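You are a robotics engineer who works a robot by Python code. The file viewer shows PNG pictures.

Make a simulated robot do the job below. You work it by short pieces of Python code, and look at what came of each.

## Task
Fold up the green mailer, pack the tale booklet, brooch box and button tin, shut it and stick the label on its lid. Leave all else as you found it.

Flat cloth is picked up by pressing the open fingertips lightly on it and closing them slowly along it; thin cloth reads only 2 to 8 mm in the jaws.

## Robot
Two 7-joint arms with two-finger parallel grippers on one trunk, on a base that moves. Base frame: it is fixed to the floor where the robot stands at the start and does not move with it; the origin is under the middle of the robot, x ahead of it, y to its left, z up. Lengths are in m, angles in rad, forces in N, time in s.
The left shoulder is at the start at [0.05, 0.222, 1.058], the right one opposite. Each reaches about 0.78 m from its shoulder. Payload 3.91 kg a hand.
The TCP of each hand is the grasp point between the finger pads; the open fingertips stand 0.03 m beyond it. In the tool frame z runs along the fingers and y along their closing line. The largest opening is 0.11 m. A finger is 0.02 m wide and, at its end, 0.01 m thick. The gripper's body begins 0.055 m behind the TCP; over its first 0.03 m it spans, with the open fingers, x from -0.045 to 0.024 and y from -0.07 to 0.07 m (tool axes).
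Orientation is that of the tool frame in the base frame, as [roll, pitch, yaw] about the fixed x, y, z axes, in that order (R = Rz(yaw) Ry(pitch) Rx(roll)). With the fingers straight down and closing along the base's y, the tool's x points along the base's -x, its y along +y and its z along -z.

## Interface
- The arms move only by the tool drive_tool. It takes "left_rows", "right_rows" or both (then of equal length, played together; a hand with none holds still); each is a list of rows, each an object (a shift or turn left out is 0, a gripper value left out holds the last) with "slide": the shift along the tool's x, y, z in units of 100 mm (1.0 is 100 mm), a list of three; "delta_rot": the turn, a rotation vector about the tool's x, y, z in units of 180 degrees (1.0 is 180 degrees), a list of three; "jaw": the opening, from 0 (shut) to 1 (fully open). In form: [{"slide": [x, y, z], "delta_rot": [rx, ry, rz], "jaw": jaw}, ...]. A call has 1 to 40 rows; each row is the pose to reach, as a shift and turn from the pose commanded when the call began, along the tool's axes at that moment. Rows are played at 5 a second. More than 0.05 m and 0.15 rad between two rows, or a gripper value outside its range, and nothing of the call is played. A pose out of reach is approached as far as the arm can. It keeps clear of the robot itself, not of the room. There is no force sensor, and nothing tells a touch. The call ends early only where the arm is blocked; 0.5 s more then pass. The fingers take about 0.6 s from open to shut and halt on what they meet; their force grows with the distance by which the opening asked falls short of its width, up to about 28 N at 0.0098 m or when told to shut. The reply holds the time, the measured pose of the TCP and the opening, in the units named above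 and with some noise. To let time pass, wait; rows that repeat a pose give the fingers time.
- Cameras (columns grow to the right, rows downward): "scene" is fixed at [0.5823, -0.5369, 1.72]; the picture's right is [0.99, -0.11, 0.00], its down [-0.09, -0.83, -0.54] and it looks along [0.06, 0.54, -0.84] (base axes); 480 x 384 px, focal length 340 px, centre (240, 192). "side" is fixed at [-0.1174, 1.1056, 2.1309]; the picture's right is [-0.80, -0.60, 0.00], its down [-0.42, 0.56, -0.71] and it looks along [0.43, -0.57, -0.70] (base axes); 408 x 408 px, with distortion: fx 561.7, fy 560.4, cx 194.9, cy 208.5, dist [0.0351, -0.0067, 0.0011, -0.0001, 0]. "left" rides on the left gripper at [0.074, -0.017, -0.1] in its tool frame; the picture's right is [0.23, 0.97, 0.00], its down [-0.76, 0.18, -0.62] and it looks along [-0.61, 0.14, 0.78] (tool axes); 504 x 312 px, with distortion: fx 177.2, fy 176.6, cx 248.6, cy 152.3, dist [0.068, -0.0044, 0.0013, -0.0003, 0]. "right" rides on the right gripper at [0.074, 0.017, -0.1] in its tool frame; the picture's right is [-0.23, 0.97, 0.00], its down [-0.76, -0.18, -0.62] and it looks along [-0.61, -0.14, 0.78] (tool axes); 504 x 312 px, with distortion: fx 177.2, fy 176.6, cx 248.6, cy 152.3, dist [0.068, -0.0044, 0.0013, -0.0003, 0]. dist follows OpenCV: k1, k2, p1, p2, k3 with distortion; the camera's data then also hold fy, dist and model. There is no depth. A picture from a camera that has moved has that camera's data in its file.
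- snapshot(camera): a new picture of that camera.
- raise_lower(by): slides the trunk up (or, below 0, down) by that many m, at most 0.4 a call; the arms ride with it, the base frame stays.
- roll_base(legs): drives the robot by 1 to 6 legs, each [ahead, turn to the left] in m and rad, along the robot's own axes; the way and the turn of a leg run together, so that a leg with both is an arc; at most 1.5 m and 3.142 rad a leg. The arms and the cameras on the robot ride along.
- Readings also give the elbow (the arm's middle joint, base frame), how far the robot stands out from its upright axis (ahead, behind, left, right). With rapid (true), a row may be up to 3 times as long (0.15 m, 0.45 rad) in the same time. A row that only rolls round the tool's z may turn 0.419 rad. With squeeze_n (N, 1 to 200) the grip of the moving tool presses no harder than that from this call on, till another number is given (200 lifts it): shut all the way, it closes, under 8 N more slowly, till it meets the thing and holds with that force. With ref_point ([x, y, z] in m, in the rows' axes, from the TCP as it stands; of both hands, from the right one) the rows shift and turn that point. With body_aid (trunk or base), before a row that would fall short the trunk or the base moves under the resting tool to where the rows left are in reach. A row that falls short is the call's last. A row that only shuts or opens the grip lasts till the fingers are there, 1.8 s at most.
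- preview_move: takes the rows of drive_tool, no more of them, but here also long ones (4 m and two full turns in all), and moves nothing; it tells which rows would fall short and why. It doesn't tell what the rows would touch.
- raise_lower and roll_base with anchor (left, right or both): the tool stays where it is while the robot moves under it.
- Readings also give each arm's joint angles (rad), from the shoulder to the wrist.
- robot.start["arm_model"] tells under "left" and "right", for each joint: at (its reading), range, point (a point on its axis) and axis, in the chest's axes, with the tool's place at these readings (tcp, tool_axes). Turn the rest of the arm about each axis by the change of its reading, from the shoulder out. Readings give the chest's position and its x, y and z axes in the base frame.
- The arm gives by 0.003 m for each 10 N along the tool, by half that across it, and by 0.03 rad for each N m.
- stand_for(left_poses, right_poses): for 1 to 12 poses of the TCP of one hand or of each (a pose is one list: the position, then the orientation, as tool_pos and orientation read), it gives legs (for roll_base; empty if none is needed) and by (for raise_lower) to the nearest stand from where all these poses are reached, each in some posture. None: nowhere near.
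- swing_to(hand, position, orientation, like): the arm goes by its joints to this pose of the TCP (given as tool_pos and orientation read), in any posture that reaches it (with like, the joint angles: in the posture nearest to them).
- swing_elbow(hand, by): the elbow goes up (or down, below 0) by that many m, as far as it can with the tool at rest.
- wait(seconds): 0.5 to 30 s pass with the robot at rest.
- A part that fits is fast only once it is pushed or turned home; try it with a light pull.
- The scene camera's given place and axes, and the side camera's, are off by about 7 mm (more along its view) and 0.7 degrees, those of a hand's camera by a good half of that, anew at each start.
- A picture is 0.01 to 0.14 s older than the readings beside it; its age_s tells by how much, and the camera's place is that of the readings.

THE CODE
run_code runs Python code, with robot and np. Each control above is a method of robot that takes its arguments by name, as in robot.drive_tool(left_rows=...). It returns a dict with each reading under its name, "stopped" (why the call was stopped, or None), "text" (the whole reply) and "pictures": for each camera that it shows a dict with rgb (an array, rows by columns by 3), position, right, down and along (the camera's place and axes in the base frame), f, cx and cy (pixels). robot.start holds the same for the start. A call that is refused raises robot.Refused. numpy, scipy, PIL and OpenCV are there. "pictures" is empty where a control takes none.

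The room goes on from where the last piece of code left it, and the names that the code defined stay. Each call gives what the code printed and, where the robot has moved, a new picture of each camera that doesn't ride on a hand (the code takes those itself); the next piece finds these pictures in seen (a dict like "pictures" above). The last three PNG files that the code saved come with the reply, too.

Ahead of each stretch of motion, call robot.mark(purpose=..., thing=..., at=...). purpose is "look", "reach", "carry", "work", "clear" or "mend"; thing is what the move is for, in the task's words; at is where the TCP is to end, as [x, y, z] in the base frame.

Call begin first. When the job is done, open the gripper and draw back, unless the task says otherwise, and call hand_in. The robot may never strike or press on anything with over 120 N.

Request:
begin()

```text
The code runs in /workdir/runs/start0.
clock: 0.0
left_tool_pos: [0.4636, 0.0449, 1.0257]
left_orientation: [3.14, 0.0, -3.141]
left_grip_width: 0.1102
left_joint angles: [1.833, 0.286, -1.419, 1.381, -1.36, 1.834, -2.0]
left_elbow: [0.3303, 0.286, 1.1334]
right_tool_pos: [0.3139, -0.3447, 0.9312]
right_orientation: [-3.142, 0.0, -3.14]
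right_grip_width: 0.11
right_joint angles: [-0.072, 1.866, 0.162, 2.218, 1.859, -1.463, 0.665]
right_elbow: [0.0759, -0.505, 1.1477]
trunk travel left (down, up): [-0.3, 0.182]
robot x, y, heading: [-0.0024, -0.0, 0.0]
stands out: [0.509, 0.293, 0.352, 0.577]
chest position: [0.0006, 0.0004, 1.0581]
chest axes: [[1.0, 0.0, 0.0], [0.0, 1.0, 0.0], [0.0, 0.0, 1.0]]
at 0 s; pictures: scene, side
```

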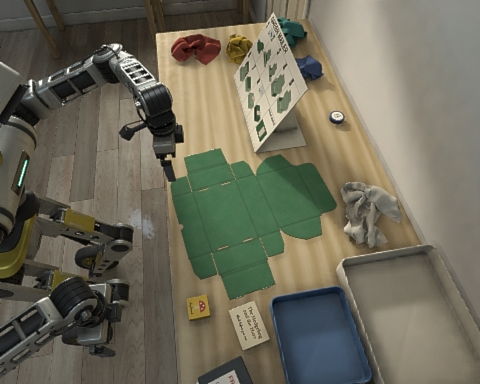

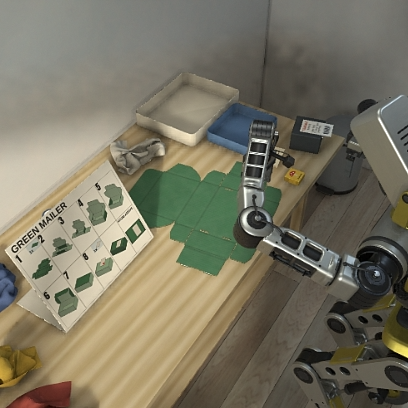

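```python
from PIL import Image
import cv2, json
print(robot.start.keys())
for k,v in robot.start.items():
    if k not in ('pictures','text'): print(k, v)
def save(p,name,scale=3,crop=None):
    im=p['rgb'] if isinstance(p,dict) else p
    if crop: im=im[crop[1]:crop[3],crop[0]:crop[2]]
    im=cv2.resize(np.ascontiguousarray(im),None,fx=scale,fy=scale,interpolation=cv2.INTER_CUBIC)
    Image.fromarray(im).save(name)
P=robot.start['pictures']
for k in P: print(k,{a:b for a,b in P[k].items() if a!='rgb'})
save(P['scene'],'scene.png',3)
save(P['side'],'side.png',3)
r=robot.snapshot(camera='left'); print(r['text']); L0=r['pictures']['left']
save(L0,'left.png',3)
print({a:b for a,b in L0.items() if a!='rgb'})
```

```text
dict_keys(['stopped', 'text', 'clock', 'left_tool_pos', 'left_orientation', 'left_grip_width', 'left_joint angles', 'left_elbow', 'right_tool_pos', 'right_orientation', 'right_grip_width', 'right_joint angles', 'right_elbow', 'trunk travel left (down, up)', 'robot x, y, heading', 'stands out', 'chest position', 'chest axes', 'pictures', 'arm_model'])
stopped None
clock 0.0
left_tool_pos [0.4636, 0.0449, 1.0257]
left_orientation [3.14, 0.0, -3.141]
left_grip_width 0.1102
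left_joint angles [1.833, 0.286, -1.419, 1.381, -1.36, 1.834, -2.0]
left_elbow [0.3303, 0.286, 1.1334]
right_tool_pos [0.3139, -0.3447, 0.9312]
right_orientation [-3.142, 0.0, -3.14]
right_grip_width 0.11
right_joint angles [-0.072, 1.866, 0.162, 2.218, 1.859, -1.463, 0.665]
right_elbow [0.0759, -0.505, 1.1477]
trunk travel left (down, up) [-0.3, 0.182]
robot x, y, heading [-0.0024, -0.0, 0.0]
stands out [0.509, 0.293, 0.352, 0.577]
chest position [0.0006, 0.0004, 1.0581]
chest axes [[1.0, 0.0, 0.0], [0.0, 1.0, 0.0], [0.0, 0.0, 1.0]]
arm_model {'left': {'at': [1.83242, 0.28693, -1.41965, 1.38038, -1.35944, 1.83469, -1.9998], 'range': [[-1.15192, 2.96706], [-0.40143, 2.56563], [-2.56563, 2.56563], [0.03491, 2.51327], [-2.86234, 2.86234], [-2.00713, 2.00713], [-3.00197, 3.00197]], 'point': [[0.05, 0.1578, 0.0], [0.05, 0.2222, 0.0], [0.1327, 0.2475, 0.0221], [0.3304, 0.2875, 0.0782], [0.3848, 0.2158, 0.1062], [0.4636, 0.0439, 0.1573], [0.4635, 0.0439, 0.1023]], 'axis': [[0.0, -1.0, 0.0], [-0.2586, 0.0, 0.966], [-0.9265, -0.283, -0.248], [0.2968, -0.1445, -0.944], [-0.4024, 0.8775, -0.2608], [0.909, 0.4167, -0.0003], [0.0003, 0.0, 1.0]], 'slides': [False, False, False, False, False, False, False], 'tcp': [0.4635, 0.0439, -0.0327], 'tool_axes': [[-1.0, -0.0008, 0.0003], [-0.0008, 1.0, 0.0], [-0.0003, 0.0, -1.0]]}, 'right': {'at': [-0.07138, 1.86628, 0.16179, 2.21762, 1.85895, -1.46189, 0.66462], 'range': [[-1.15192, 2.96706], [-0.40143, 2.56563], [-2.56563, 2.56563], [0.03491, 2.51327], [-2.86234, 2.86234], [-2.00713, 2.00713], [-3.00197, 3.00197]], 'point': [[0.05, -0.1578, 0.0], [0.05, -0.2222, 0.0], [0.0519, -0.3077, 0.0259], [0.0761, -0.506, 0.0881], [0.1605, -0.4641, 0.0837], [0.3136, -0.3439, 0.0625], [0.3136, -0.3439, 0.0075]], 'axis': [[0.0, -1.0, 0.0], [-0.9975, 0.0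, 0.0712], [0.0207, -0.9567, 0.2904], [-0.0934, 0.2874, 0.9533], [0.7818, 0.614, -0.1085], [0.6176, -0.7865, -0.0005], [-0.0001, 0.0005, -1.0]], 'slides': [False, False, False, False, False, False, False], 'tcp': [0.3136, -0.3438, -0.1275], 'tool_axes': [[-1.0, -0.001, 0.0001], [-0.001, 1.0, 0.0005], [-0.0001, 0.0005, -1.0]]}}
scene {'position': array([ 0.5823, -0.5369,  1.72  ]), 'right': array([ 0.9937, -0.1122,  0.    ]), 'down': array([-0.0941, -0.8333, -0.5448]), 'along': array([ 0.0611,  0.5414, -0.8386]), 'f': 340.1, 'cx': 240.0, 'cy': 192.0, 'age_s': 0.047}
right {'position': array([ 0.2407, -0.3261,  1.0292]), 'right': array([ 2.254e-01,  9.743e-01, -3.000e-04]), 'down': array([ 0.7615, -0.1759,  0.6239]), 'along': array([ 0.6078, -0.1409, -0.7815]), 'f': 177.2, 'cx': 248.6, 'cy': 152.3, 'fy': 176.6, 'dist': array([ 0.068 , -0.0044,  0.0013, -0.0003,  0.    ]), 'model': 'radial', 'age_s': 0.027}
left {'position': array([0.3906, 0.0264, 1.1245]), 'right': array([-2.266e-01,  9.740e-01,  3.000e-04]), 'down': array([0.7617, 0.177 , 0.6233]), 'along': array([ 0.607 ,  0.1415, -0.782 ]), 'f': 177.2, 'cx': 248.6, 'cy': 152.3, 'fy': 176.6, 'dist': array([ 0.068 , -0.0044,  0.0013, -0.0003,  0.    ]), 'model': 'radial', 'age_s': 0.036}
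side {'position': array([-0.1174,  1.1056,  2.1309]), 'right': array([-0.7982, -0.6024,  0.    ]), 'down': array([-0.4242,  0.5622, -0.7099]), 'along': array([ 0.4276, -0.5667, -0.7043]), 'f': 561.7, 'cx': 194.9, 'cy': 208.5, 'fy': 560.4, 'dist': array([ 0.0351, -0.0067,  0.0011, -0.0001,  0.    ]), 'model': 'radial', 'age_s': 0.072}
taken
{'position': array([0.3906, 0.0264, 1.1245]), 'right': array([-2.266e-01,  9.740e-01,  3.000e-04]), 'down': array([0.7617, 0.177 , 0.6233]), 'along': array([ 0.607 ,  0.1415, -0.782 ]), 'f': 177.2, 'cx': 248.6, 'cy': 152.3, 'fy': 176.6, 'dist': array([ 0.068 , -0.0044,  0.0013, -0.0003,  0.    ]), 'model': 'radial', 'age_s': 0.036}
at 0 s; pictures: scene.png, side.png, left.png
```

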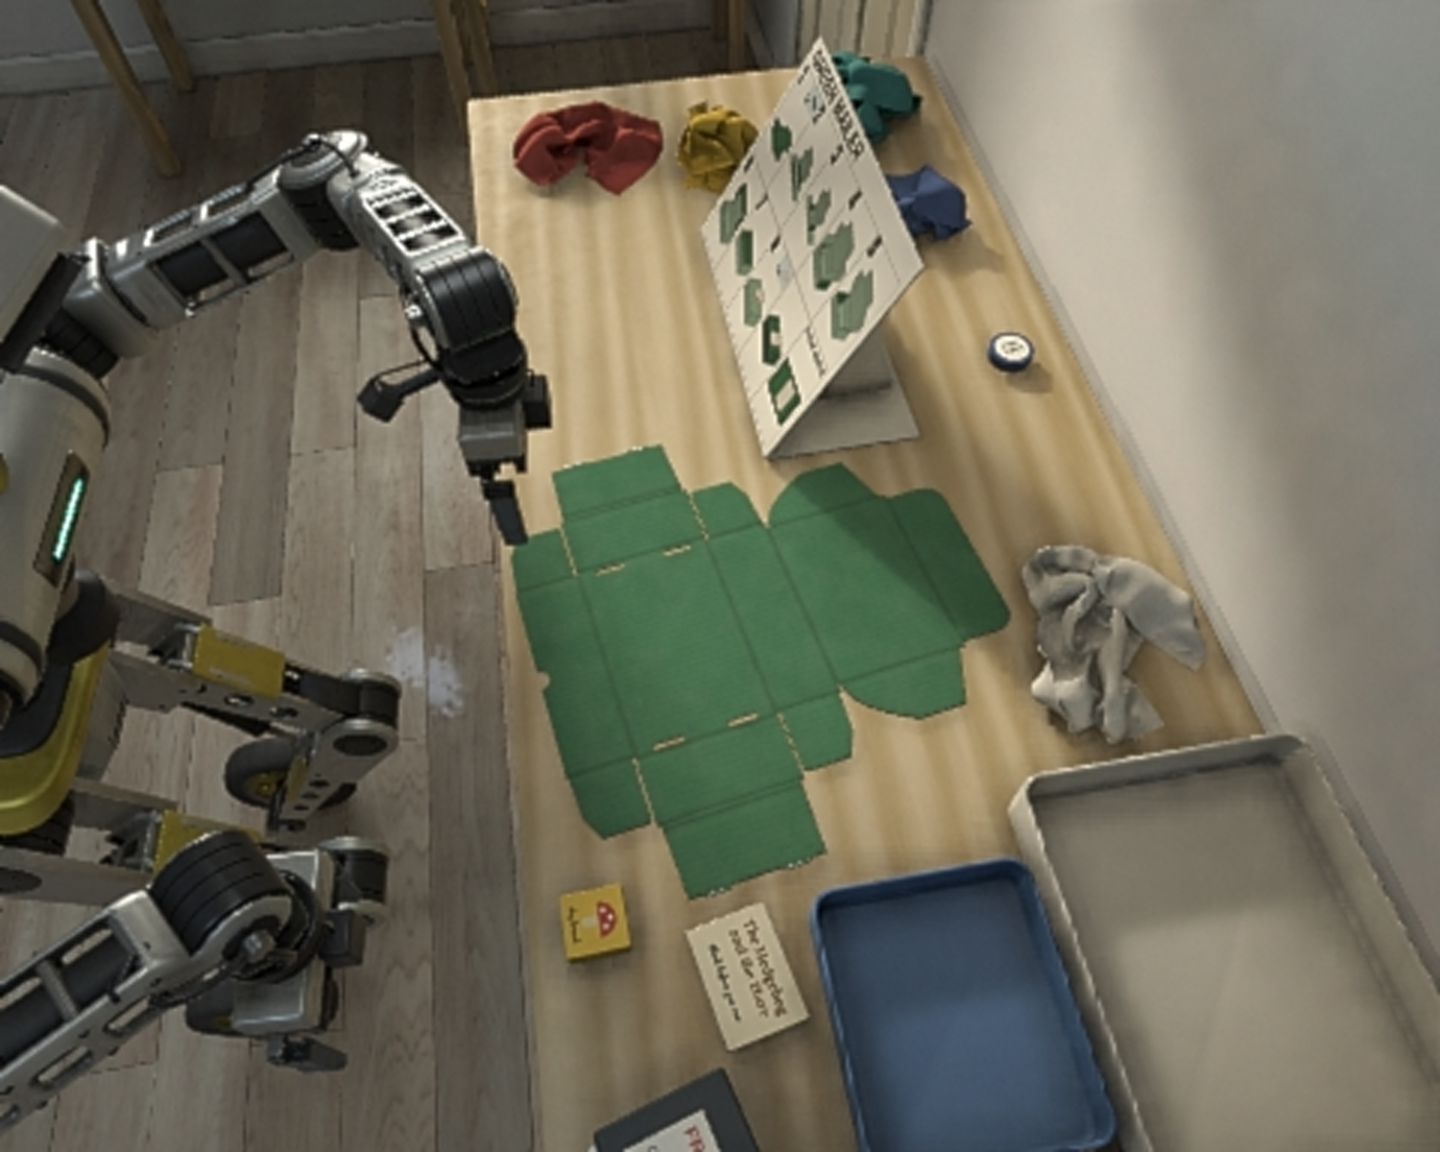

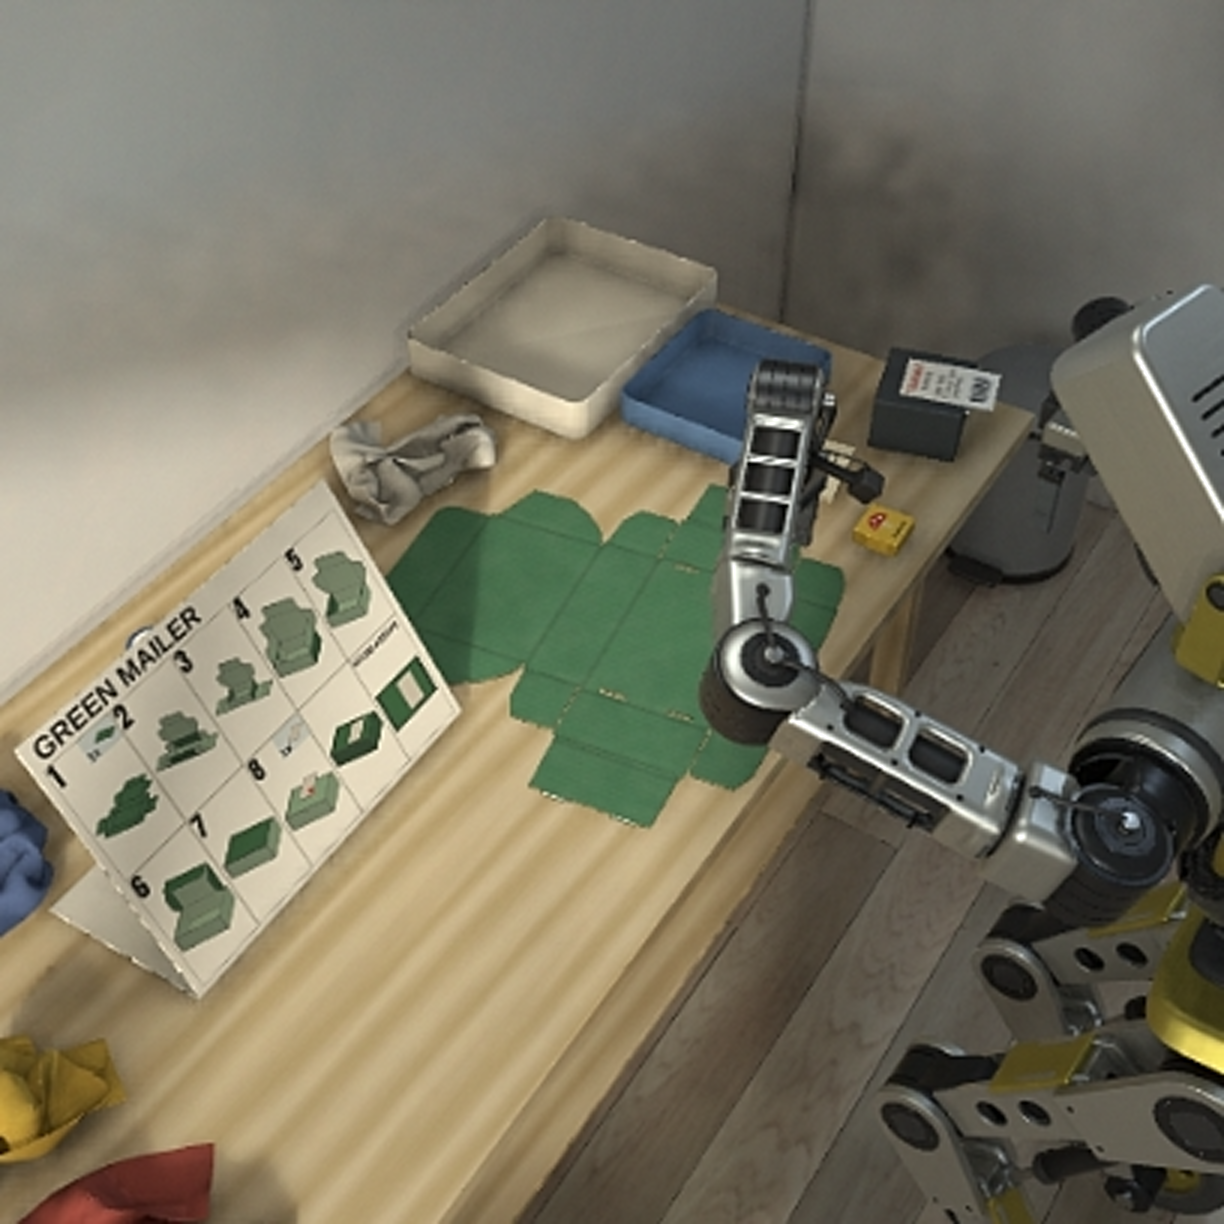

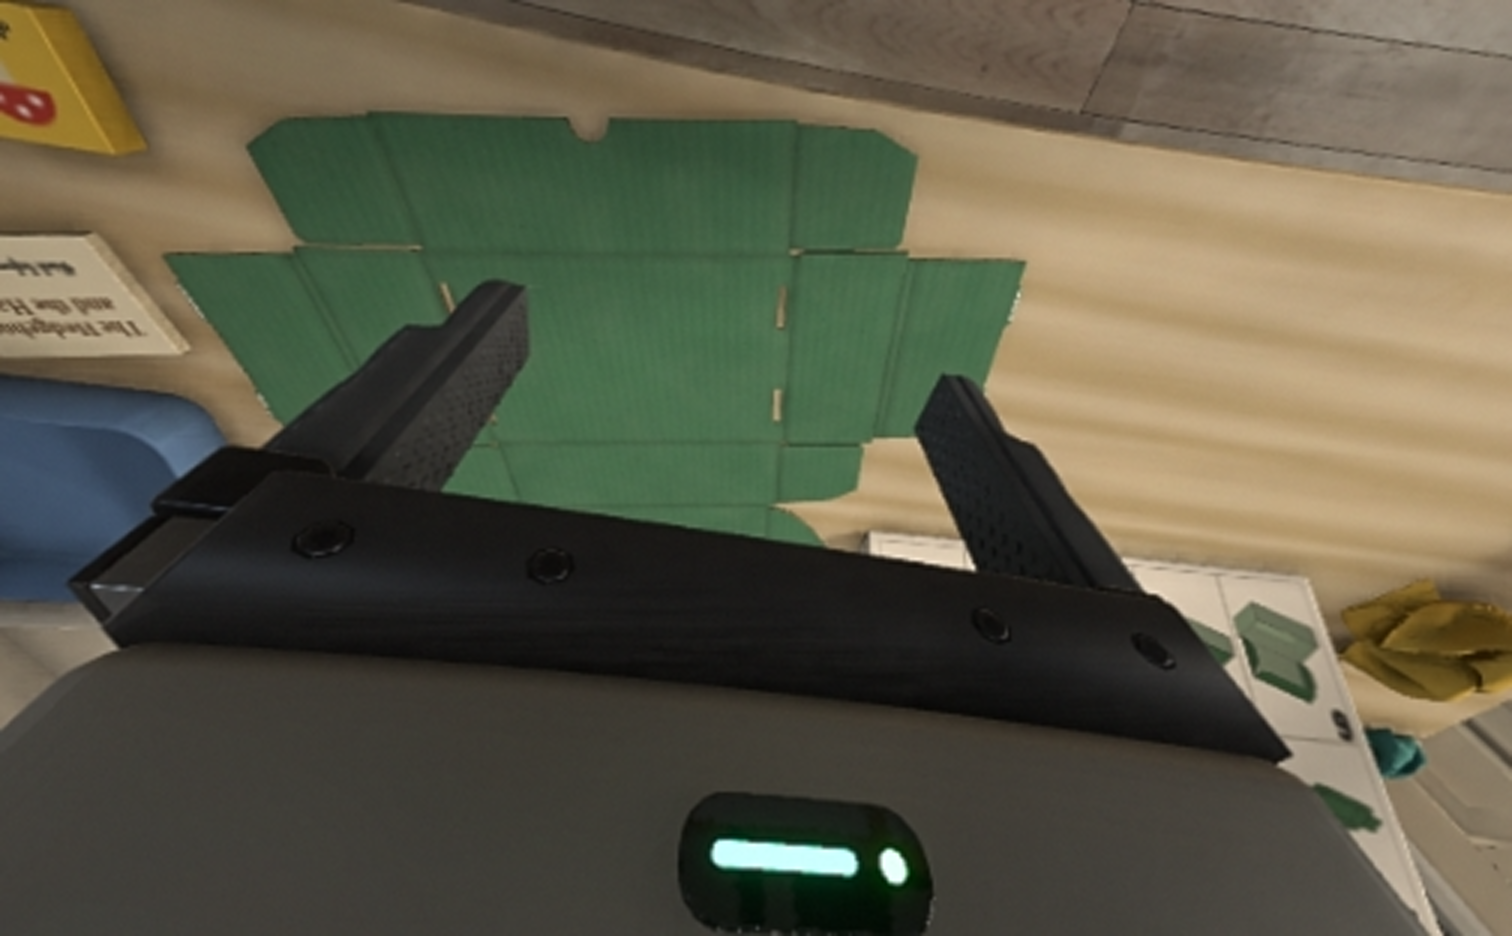

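```python
def snap(cam,n=1):
    ps=[robot.snapshot(camera=cam)['pictures'][cam] for _ in range(n)]
    p=dict(ps[-1]); p['rgb']=np.clip(np.mean([q['rgb'].astype(float) for q in ps],0),0,255).astype(np.uint8)
    return p
import time
t=time.time()
S0=snap('scene',8); D0=snap('side',8); R0=snap('right',4); L0=snap('left',4)
print(time.time()-t)
save(R0,'right.png',3)
save(D0,'card.png',8,(0,150,165,340))
# rectified card
src=np.float32([[16,746],[325,480],[462,712],[199,997]])/3-1/3
M=cv2.getPerspectiveTransform(src,np.float32([[0,0],[1500,0],[1500,1000],[0,1000]]))
Image.fromarray(cv2.warpPerspective(D0['rgb'],M,(1500,1000),flags=cv2.INTER_LANCZOS4)).save('card2.png')
import os; print(os.listdir('.'), os.cpu_count())
```

```text
19.56911587715149
['now.json', '.link', '.new', '.mark', 'scene.png', '.shown', 'card2.png', 'card.png', 'printed.txt', 'left.png', 'pics', 'side.png', 'right.png'] 2
at 0 s; pictures: right.png, card.png, card2.png
```

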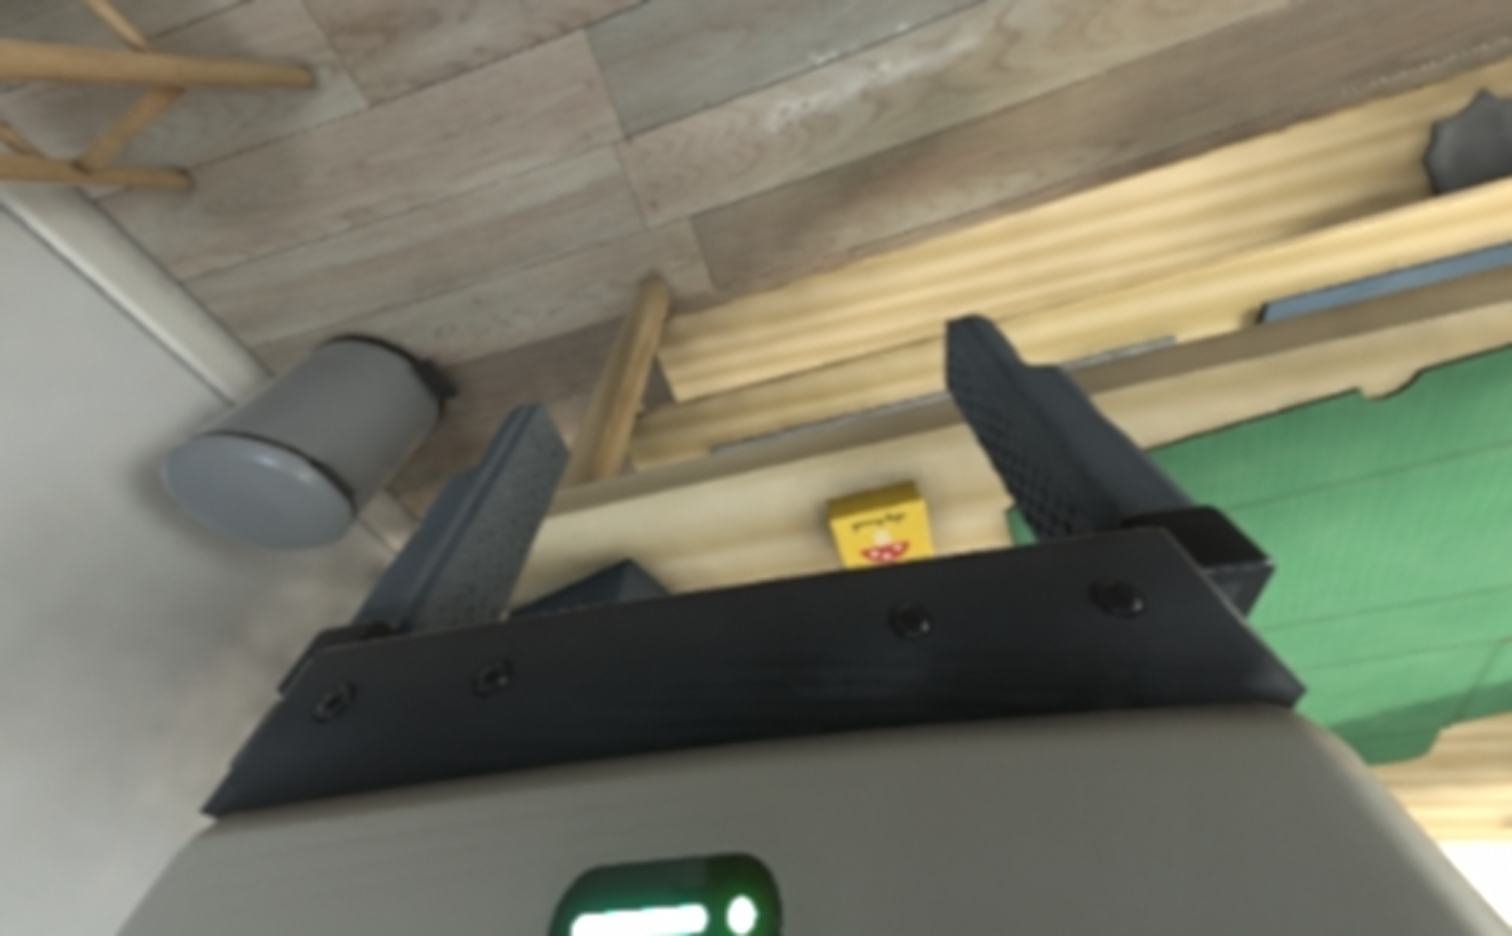

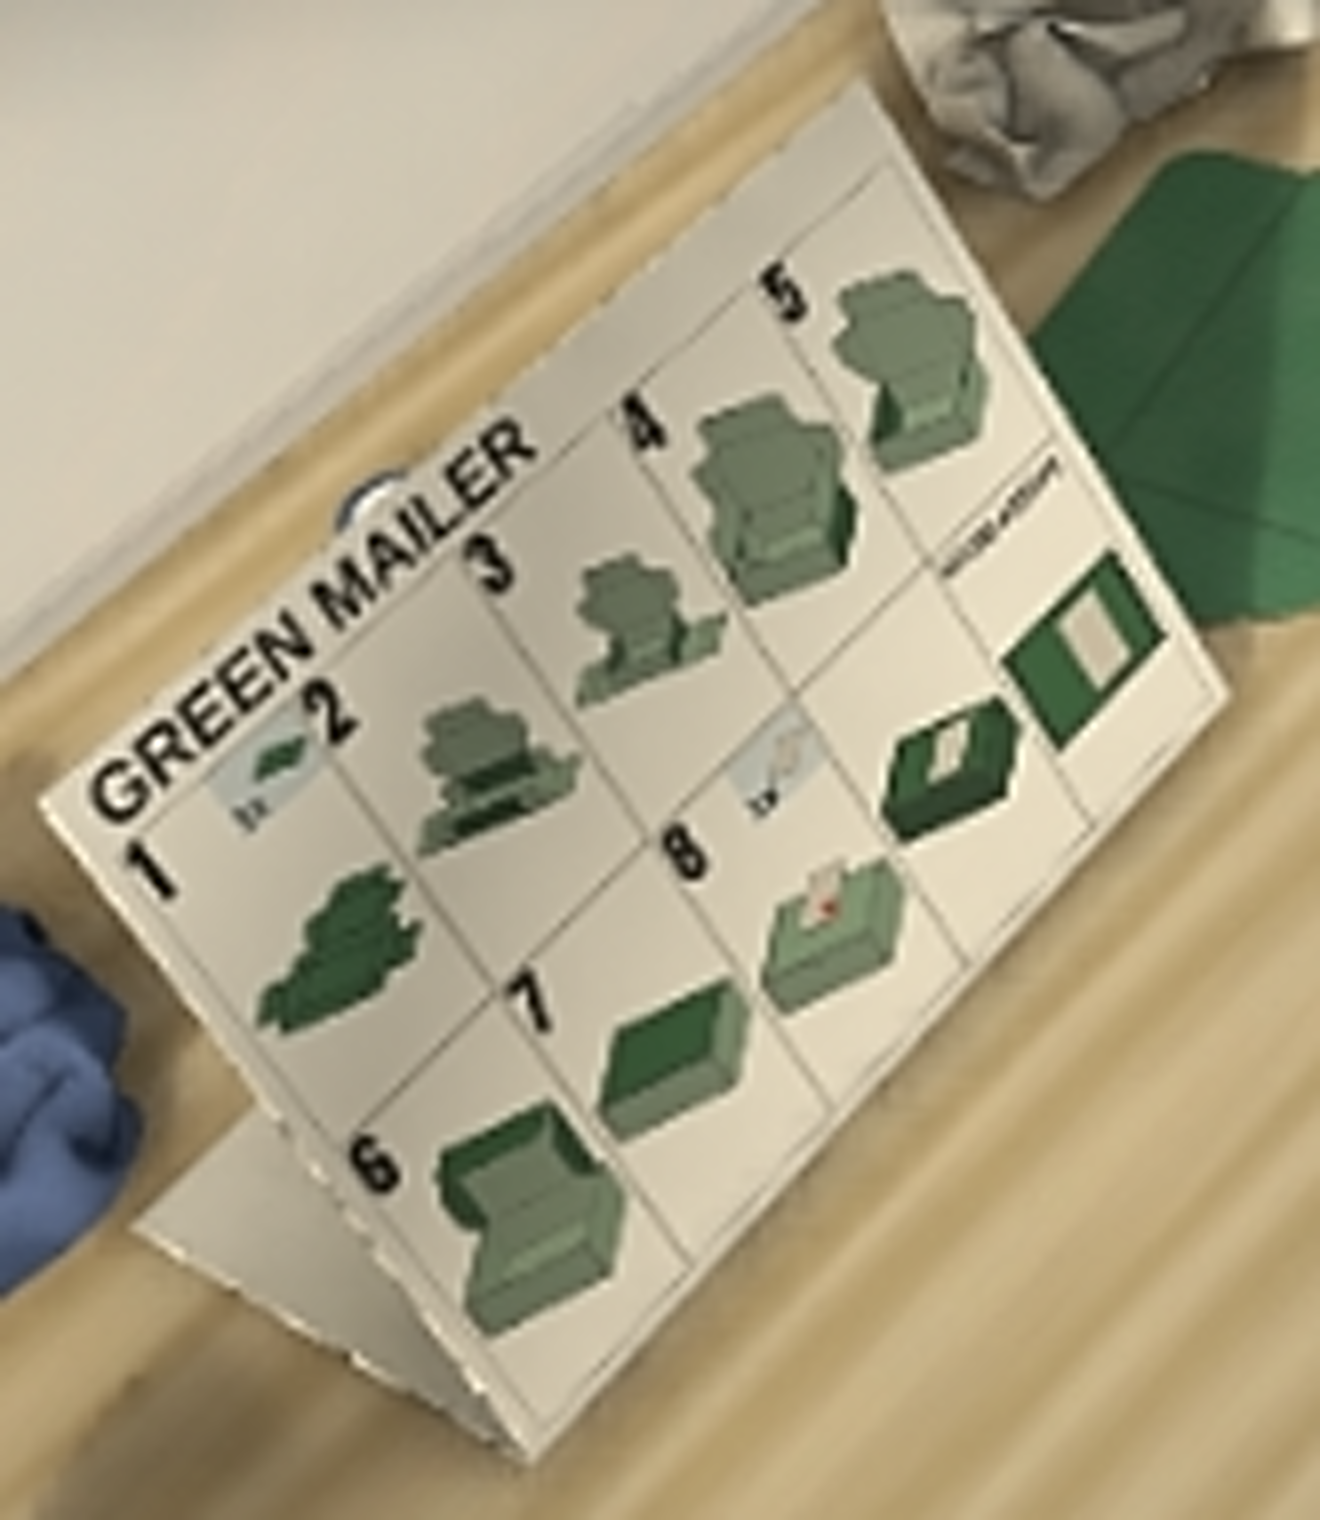

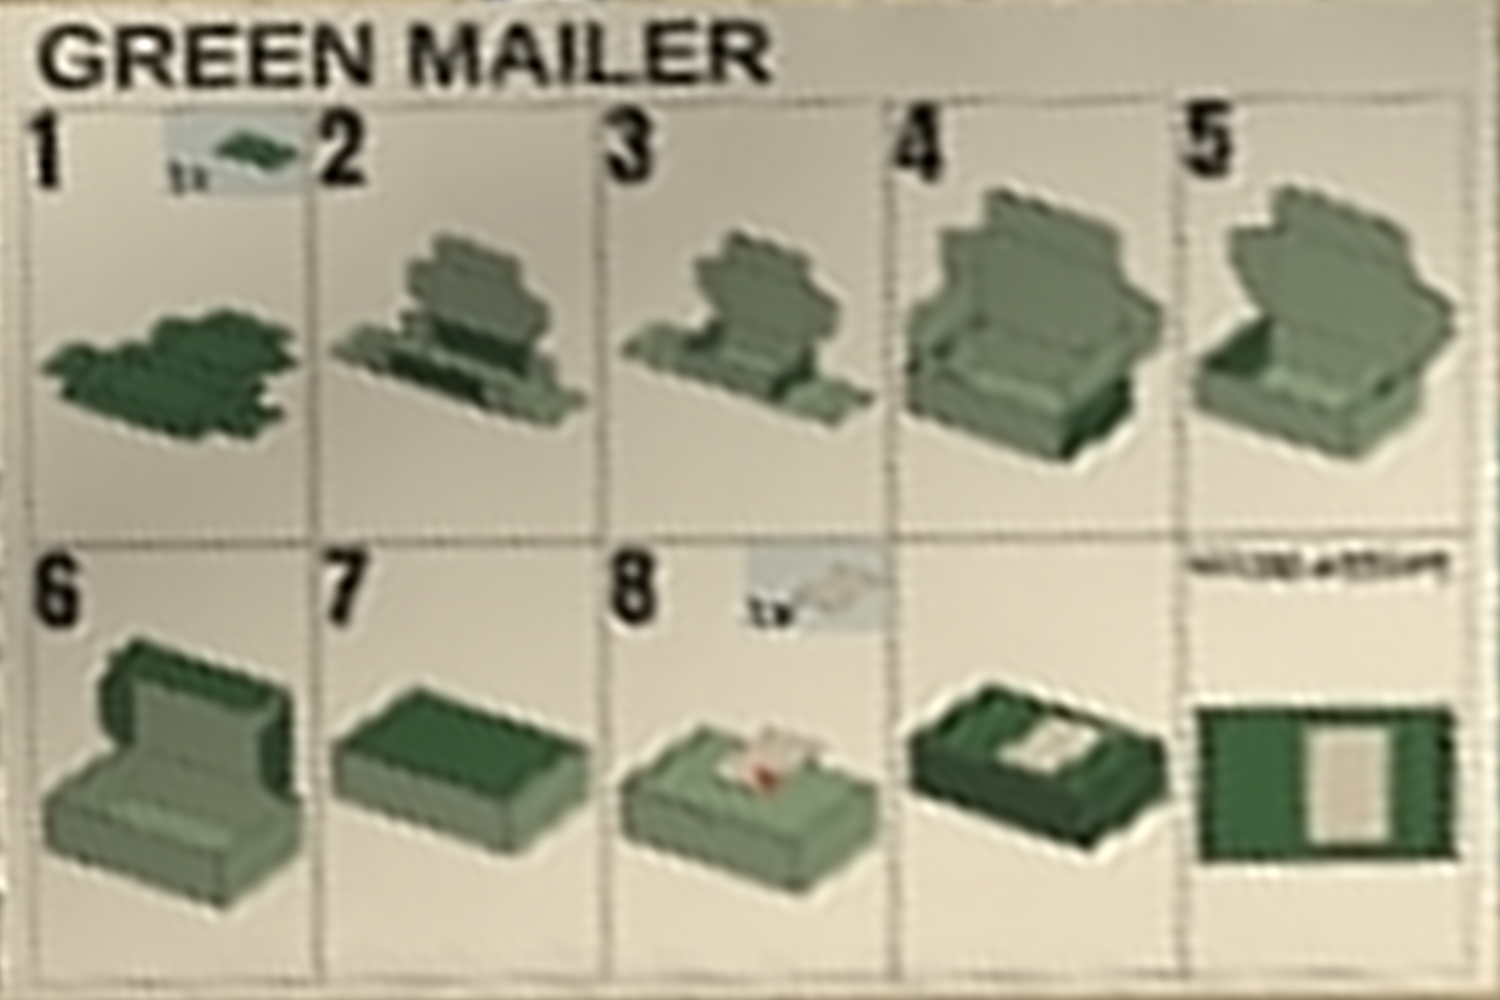

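```python
from scipy.spatial.transform import Rotation as Rot
from scipy.optimize import least_squares
np.set_printoptions(precision=4,suppress=True,linewidth=150)
def camR(p):
    R=np.array([p['right'],p['down'],p['along']],float)
    u,_,v=np.linalg.svd(R); return u@v
def camK(p): return np.array([[p['f'],0,p['cx']],[0,p.get('fy',p['f']),p['cy']],[0,0,1.]])
def camD(p): return np.array(p.get('dist',np.zeros(5)),float)
def proj(p,X):
    X=np.atleast_2d(np.array(X,float)); c=(X-p['position'])@camR(p).T
    uv,_=cv2.projectPoints(c,np.zeros(3),np.zeros(3),camK(p),camD(p)); return uv[:,0]
def ray(p,uv):
    uv=np.atleast_2d(np.array(uv,float))
    n=cv2.undistortPointsIter(uv[:,None],camK(p),camD(p),None,None,(3,50,1e-9))[:,0]
    d=np.c_[n,np.ones(len(n))]@camR(p); return d/np.linalg.norm(d,axis=1)[:,None]
def onz(p,uv,z):
    d=ray(p,uv); return p['position']+d*((z-p['position'][2])/d[:,2])[:,None]
def tri(obs):
    A=np.zeros((3,3));b=np.zeros(3)
    for p,uv in obs:
        d=ray(p,uv)[0]; M=np.eye(3)-np.outer(d,d); A+=M;b+=M@p['position']
    X=np.linalg.solve(A,b); return X,[np.round(proj(p,X)[0]-uv,1) for p,uv in obs]
def u3(x,y,s=3,o=(0,0)): return np.array([(x+.5)/s-.5+o[0],(y+.5)/s-.5+o[1]])
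save(S0,'a.png',8,(160,140,345,310))
save(D0,'b.png',9,(120,150,290,285))
save(L0,'c.png',5,(45,25,355,195))
```

```text
at 0 s; pictures: a.png, b.png, c.png
```

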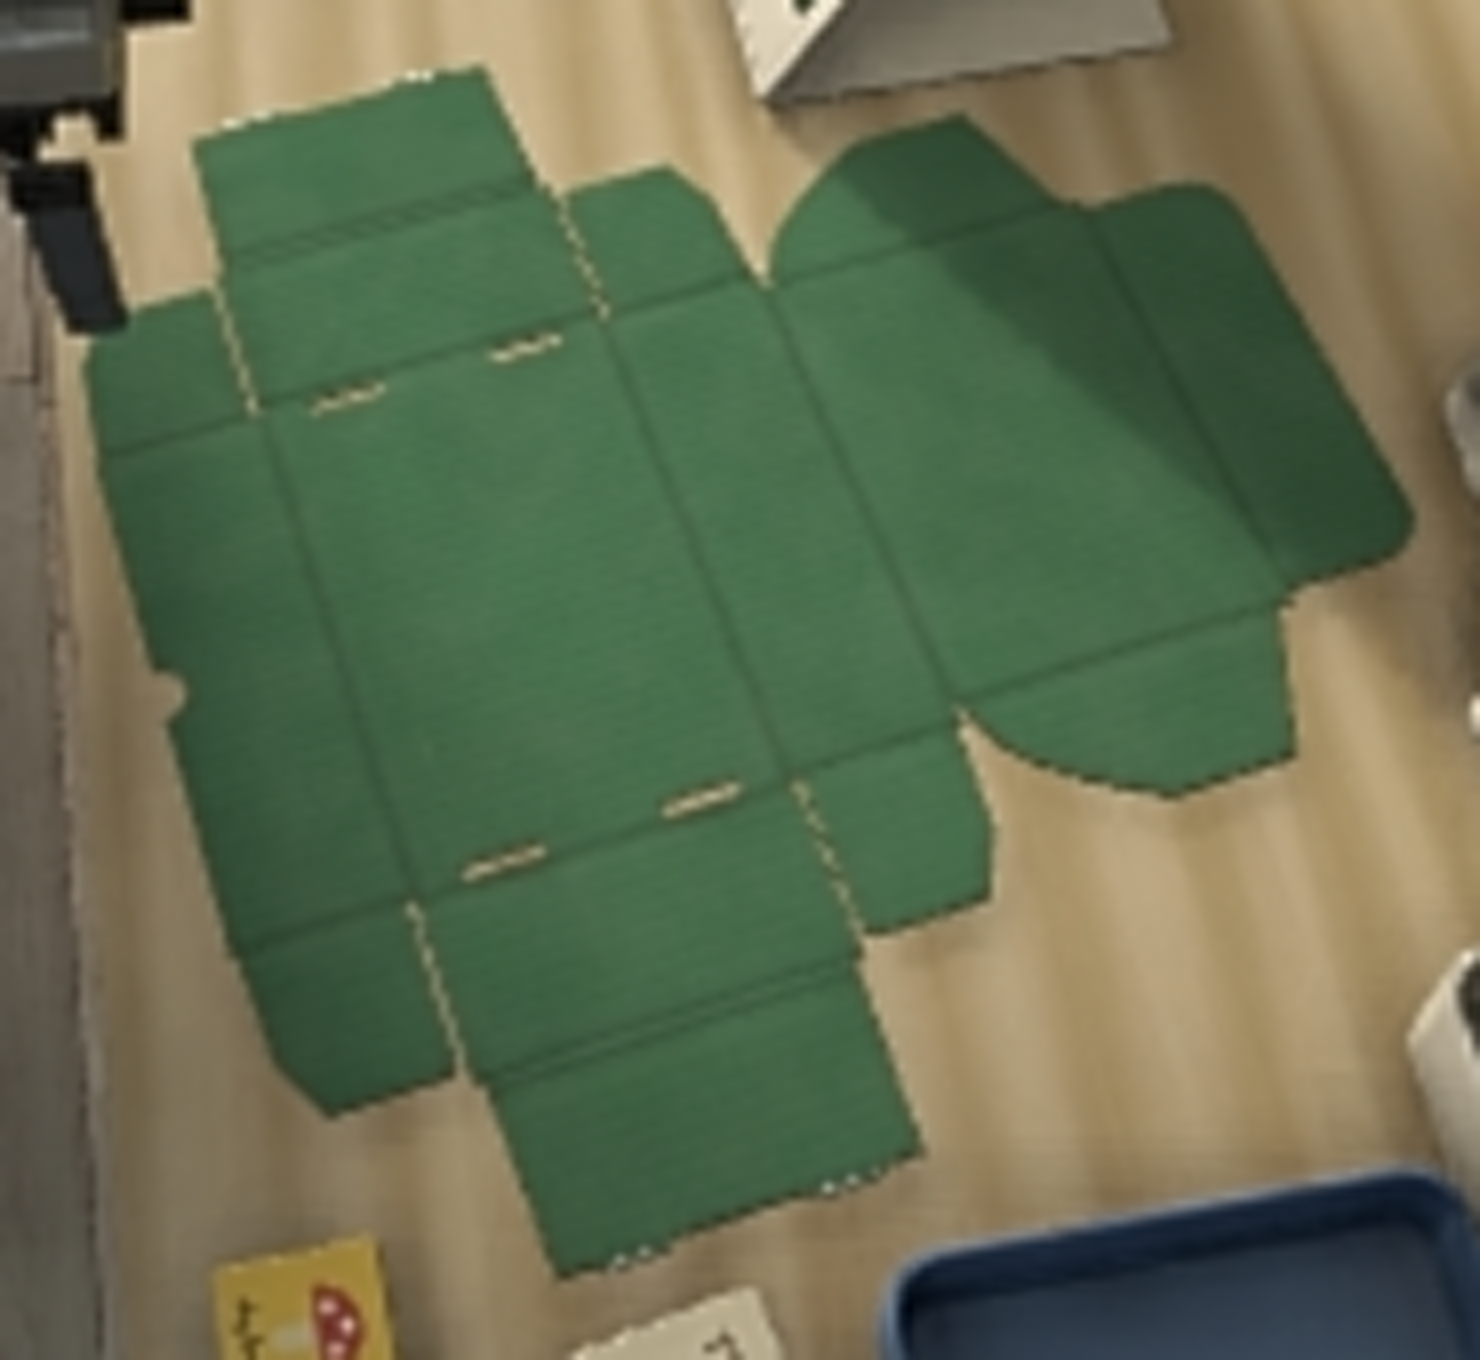

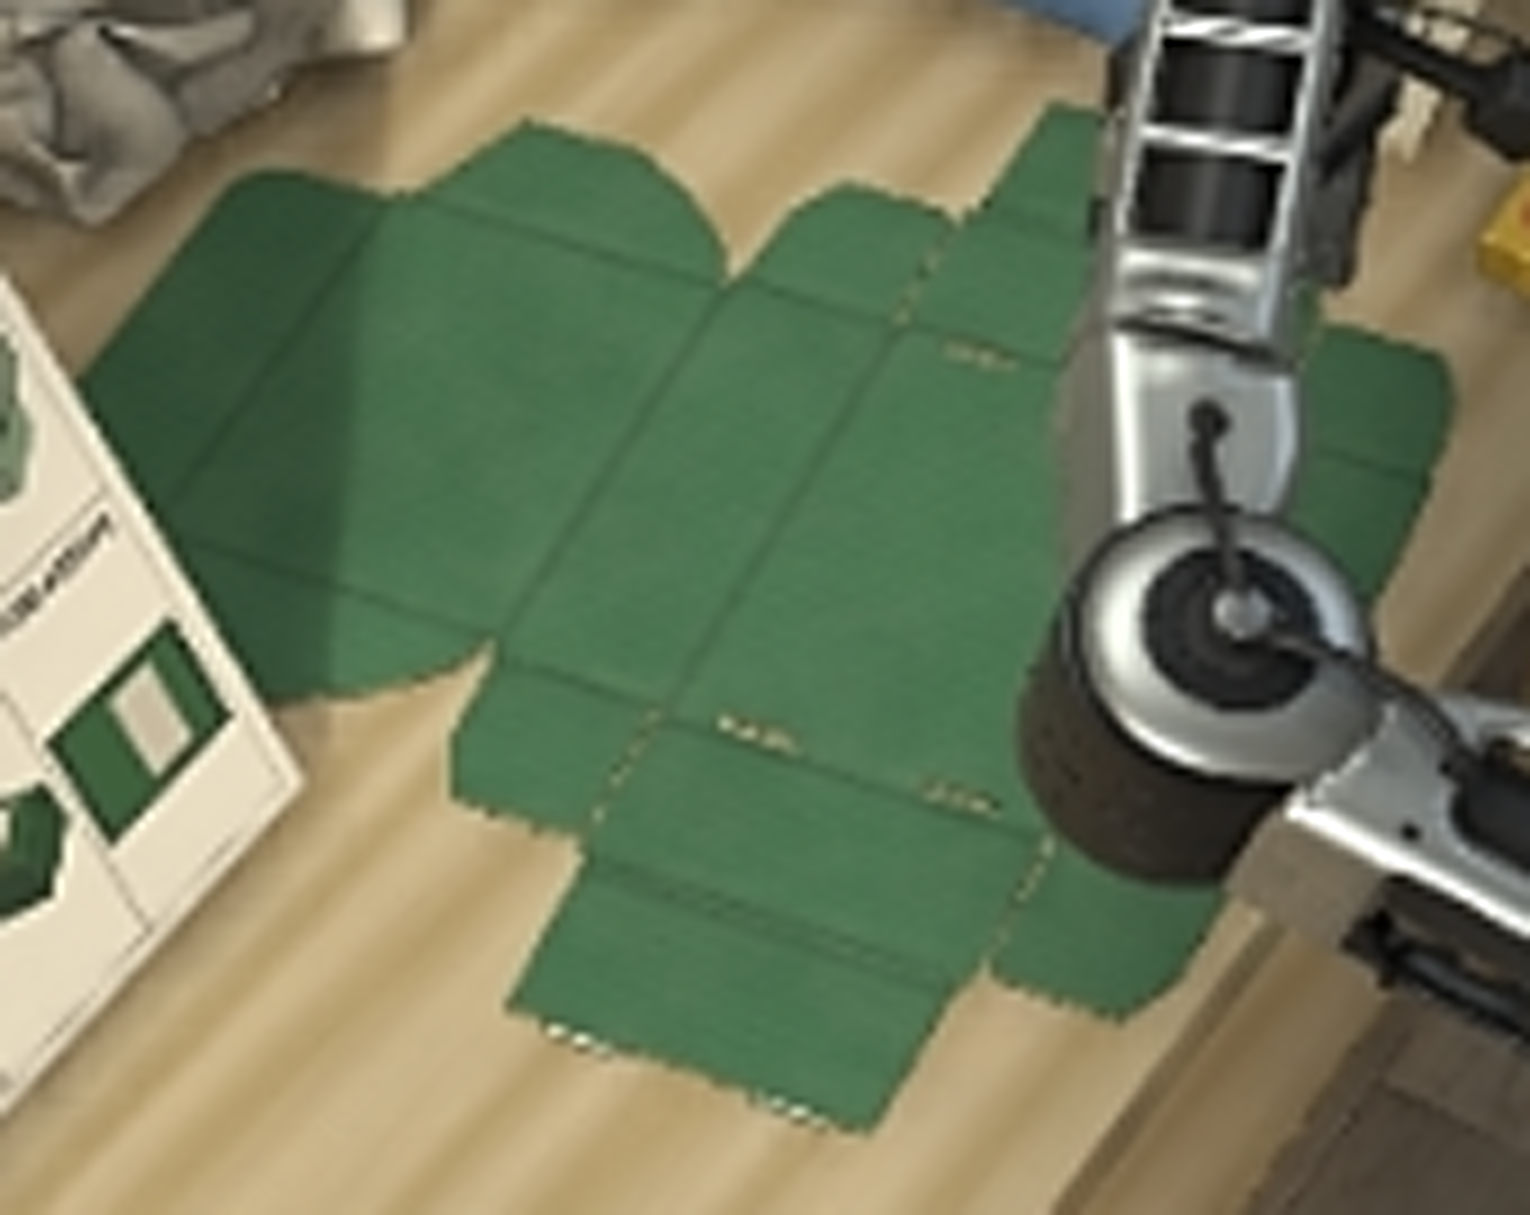

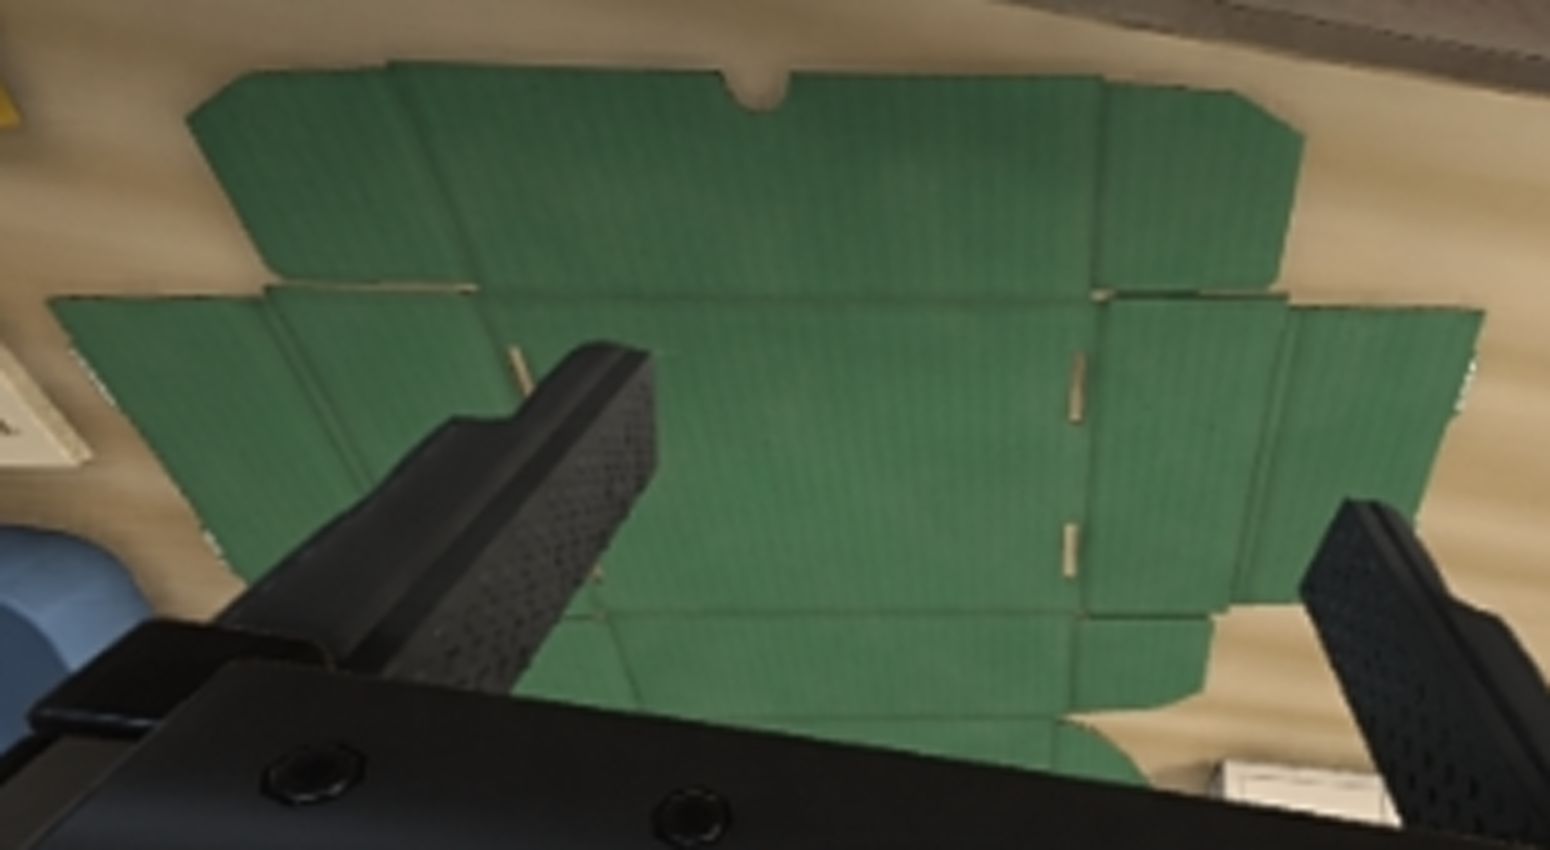

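```python
sa=lambda x,y:u3(x,y,8,(160,140)); sb=lambda x,y:u3(x,y,9,(120,150)); sc=lambda x,y:u3(x,y,5,(45,25))
OBS={
'LIF':dict(S=sa(192,143),D=sb(873,1135),L=sc(1485,310)),
'LIB':dict(S=sa(484,65),D=sb(505,1005)),
'RIF':dict(S=sa(560,1280),L=sc(48,298)),
'RIB':dict(S=sa(925,1155),D=sb(1050,102)),
'FL':dict(S=sa(257,415),D=sb(1045,835),L=sc(1095,297)),
'BL':dict(S=sa(607,320),D=sb(668,712),L=sc(1080,615)),
'FR':dict(S=sa(410,900),L=sc(478,290)),
'BR':dict(S=sa(788,773),D=sb(900,325),L=sc(605,617)),
'sLF':dict(S=sa(348,398),D=sb(958,797),L=sc(1077,386)),
'sLB':dict(S=sa(526,348),D=sb(760,735),L=sc(1070,549)),
'sRB':dict(S=sa(702,799),D=sb(978,357)),
'eFR':dict(S=sa(332,1117),L=sc(187,120)),
'eFL':dict(D=sb(1122,1022),L=sc(1305,135)),
'eBL':dict(S=sa(668,165),D=sb(452,795),L=sc(1203,690)),
'wR1':dict(S=sa(1296,752),D=sb(527,118)),
'wR2':dict(S=sa(1175,798),D=sb(637,150)),
'notch':dict(S=sa(187,692),L=sc(762,110),R=u3(1380,398)),
}
C0=dict(S=S0,D=D0,L=L0,R=R0)
for k,o in OBS.items():
    X,res=tri([(C0[c],uv) for c,uv in o.items()]); print(k,X,res)
def adj(p,x):
    q=dict(p); R=Rot.from_rotvec(x[3:6]).as_matrix()
    q['position']=p['position']+x[:3]
    for a in('right','down','along'): q[a]=R@p[a]
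    return q
keys=list(OBS); cams='SDLR'
def resid(v):
    r=[]; cs={c:adj(C0[c],v[6*i:6*i+6]) for i,c in enumerate(cams)}
    for i,c in enumerate(cams):
        s=1 if c in 'SD' else .55
        r+=list(v[6*i:6*i+3]/(.005*s))+list(v[6*i+3:6*i+6]/(.008*s))
    for j,k in enumerate(keys):
        X=np.r_[v[25+2*j:27+2*j],v[24]]
        for c,uv in OBS[k].items(): r+=list((proj(cs[c],X)[0]-uv)/.5)
    return np.array(r)
v0=np.r_[np.zeros(24),.8,np.concatenate([tri([(C0[c],uv) for c,uv in OBS[k].items()])[0][:2] for k in keys])]
sol=least_squares(resid,v0); v=sol.x
cov=np.linalg.inv(sol.jac.T@sol.jac)
print(v[:24].reshape(4,6),v[24],np.sqrt(cov[24,24]),sol.cost)
for j,k in enumerate(keys): print(k,v[25+2*j:27+2*j],np.sqrt(np.diag(cov)[25+2*j:27+2*j]))
```

```text
LIF [0.4671 0.2206 0.7933] [array([-1. ,  1.3]), array([0.4, 0.4]), array([0.6, 4. ])]
LIB [0.6005 0.2524 0.7971] [array([ 0., -0.]), array([0., 0.])]
RIF [ 0.5809 -0.2788  0.7886] [array([-0.8,  0.5]), array([1.2, 1.4])]
RIB [ 0.714  -0.2525  0.8035] [array([ 1. , -0.6]), array([0.8, 0.3])]
FL [0.4922 0.0776 0.7972] [array([-0.6,  0.3]), array([1.1, 0.9]), array([-0.3,  3.9])]
BL [0.6369 0.1106 0.793 ] [array([-1. ,  0.5]), array([0.3, 1.4]), array([-1.,  3.])]
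FR [ 0.5396 -0.137   0.7913] [array([-0.7,  0.5]), array([0.8, 1.4])]
BR [ 0.6846 -0.1047  0.7974] [array([-0.2,  0.4]), array([0.7, 1.8]), array([-1.1,  3. ])]
sLF [0.5277 0.081  0.7958] [array([-1. ,  0.8]), array([0.9, 1. ]), array([-0.1,  4.3])]
sLB [0.6026 0.0985 0.7933] [array([-0.8,  0.9]), array([0.8, 1.3]), array([-0.2,  3.6])]
sRB [ 0.6535 -0.1112  0.8006] [array([ 0.5, -0.3]), array([0.4, 0.2])]
eFR [ 0.5073 -0.2142  0.7906] [array([-0.7,  0.4]), array([1.1, 1.7])]
eFL [0.4261 0.1293 0.7946] [array([0.9, 0.4]), array([-0.2,  2.1])]
eBL [0.6727 0.1878 0.7911] [array([-0.6,  1.1]), array([0.8, 1.7]), array([-0.2,  3.6])]
wR1 [ 0.878  -0.1168  0.8021] [array([ 1.1, -0.6]), array([0.9, 0.5])]
wR2 [ 0.8302 -0.1292  0.8008] [array([ 1.3, -0.8]), array([1.1, 0.6])]
notch [ 0.462  -0.0441  0.785 ] [array([0.1, 1.8]), array([-0.1,  2.9]), array([ 6.5, -2.1])]
[[ 0.0021 -0.0045  0.003  -0.0053 -0.002   0.0084]
 [ 0.0022 -0.0016 -0.0013  0.0063  0.0047 -0.0011]
 [ 0.0022 -0.0004  0.0001  0.0038 -0.0002 -0.001 ]
 [-0.0035  0.0022 -0.0006  0.0009  0.0026  0.0038]] 0.7814114921847549 0.002731340913531962 14.636998893805451
LIF [0.4661 0.224 ] [0.0026 0.0029]
LIB [0.5983 0.2552] [0.0031 0.003 ]
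RIF [ 0.5844 -0.2847] [0.0028 0.0028]
RIB [ 0.7163 -0.2547] [0.0032 0.0029]
FL [0.4926 0.0793] [0.0026 0.0025]
BL [0.6382 0.1129] [0.0029 0.0027]
FR [ 0.543  -0.1415] [0.0027 0.0025]
BR [ 0.6887 -0.1063] [0.003  0.0026]
sLF [0.5281 0.0825] [0.0026 0.0026]
sLB [0.6036 0.1001] [0.0028 0.0027]
sRB [ 0.6539 -0.1113] [0.003  0.0029]
eFR [ 0.51   -0.2201] [0.0026 0.0026]
eFL [0.4268 0.1334] [0.0025 0.0026]
eBL [0.6732 0.1902] [0.0031 0.0029]
wR1 [ 0.8816 -0.1161] [0.0036 0.0032]
wR2 [ 0.8326 -0.129 ] [0.0034 0.0031]
notch [ 0.461  -0.0446] [0.0024 0.0023]
at 0 s; pictures: none, as the robot has not moved
```

```python
ADJ={c:v[6*i:6*i+6].copy() for i,c in enumerate(cams)}
CA={c:adj(C0[c],ADJ[c]) for c in cams}
PT={k:v[25+2*j:27+2*j] for j,k in enumerate(keys)}
cen=(PT['FL']+PT['BL']+PT['FR']+PT['BR'])/4
d=PT['LIF']-PT['RIF']+PT['LIB']-PT['RIB']; yaw0=np.arctan2(-d[0],d[1]); print(cen,np.degrees(yaw0))
def top(p,z,c,yaw,xr,yr,res=.0005,grid=.02,name=None):
    # picture: up = +x(box), left = +y(box)
    xs=np.arange(xr[1],xr[0],-res); ys=np.arange(yr[1],yr[0],-res)
    Y,X=np.meshgrid(ys,xs); cs,sn=np.cos(yaw),np.sin(yaw)
    W=np.stack([c[0]+cs*X-sn*Y,c[1]+sn*X+cs*Y,np.full_like(X,z)],-1)
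    cc=(W-p['position'])@camR(p).T; x=cc[...,0]/cc[...,2]; y=cc[...,1]/cc[...,2]
    k=camD(p); r2=x*x+y*y; f=1+k[0]*r2+k[1]*r2*r2
    xd=x*f+2*k[2]*x*y+k[3]*(r2+2*x*x); yd=y*f+k[2]*(r2+2*y*y)+2*k[3]*x*y
    K=camK(p); u=K[0,0]*xd+K[0,2]; w=K[1,1]*yd+K[1,2]; bad=(cc[...,2]<=0)|(r2>6); u[bad]=-9
    im=cv2.remap(p['rgb'],u.astype('f4'),w.astype('f4'),cv2.INTER_CUBIC)
    if grid:
        ov=im.copy()
        for g in np.arange(np.ceil(xr[0]/grid),xr[1]/grid+1e-6)*grid:
            r=int(round((xr[1]-g)/res)); cv2.line(ov,(0,r),(im.shape[1],r),(255,255,255),1); cv2.putText(im,'%d'%round(g*1000),(2,r-2),0,.45,(255,0,0),1);cv2.putText(ov,'%d'%round(g*1000),(2,r-2),0,.45,(255,0,0),1)
        for g in np.arange(np.ceil(yr[0]/grid),yr[1]/grid+1e-6)*grid:
            r=int(round((yr[1]-g)/res)); cv2.line(ov,(r,0),(r,im.shape[0]),(255,255,255),1); cv2.putText(im,'%d'%round(g*1000),(r+2,12),0,.4,(255,0,0),1);cv2.putText(ov,'%d'%round(g*1000),(r+2,12),0,.4,(255,0,0),1)
        im=(im*.75+ov*.25).astype(np.uint8)
    if name: Image.fromarray(im).save(name)
    return im
top(CA['S'],.7814,cen,yaw0,(-.2,.4),(-.32,.32),name='a.png')
top(CA['L'],.7814,cen,yaw0,(-.2,.2),(-.3,.3),res=.0004,name='b.png')
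top(CA['S'],.78,(0,0),0,(.3,1.3),(-.8,.9),res=.001,grid=.1,name='c.png');
```

```text
[ 0.5906 -0.0139] 13.057358783597978
at 0 s; pictures: a.png, b.png, c.png
```

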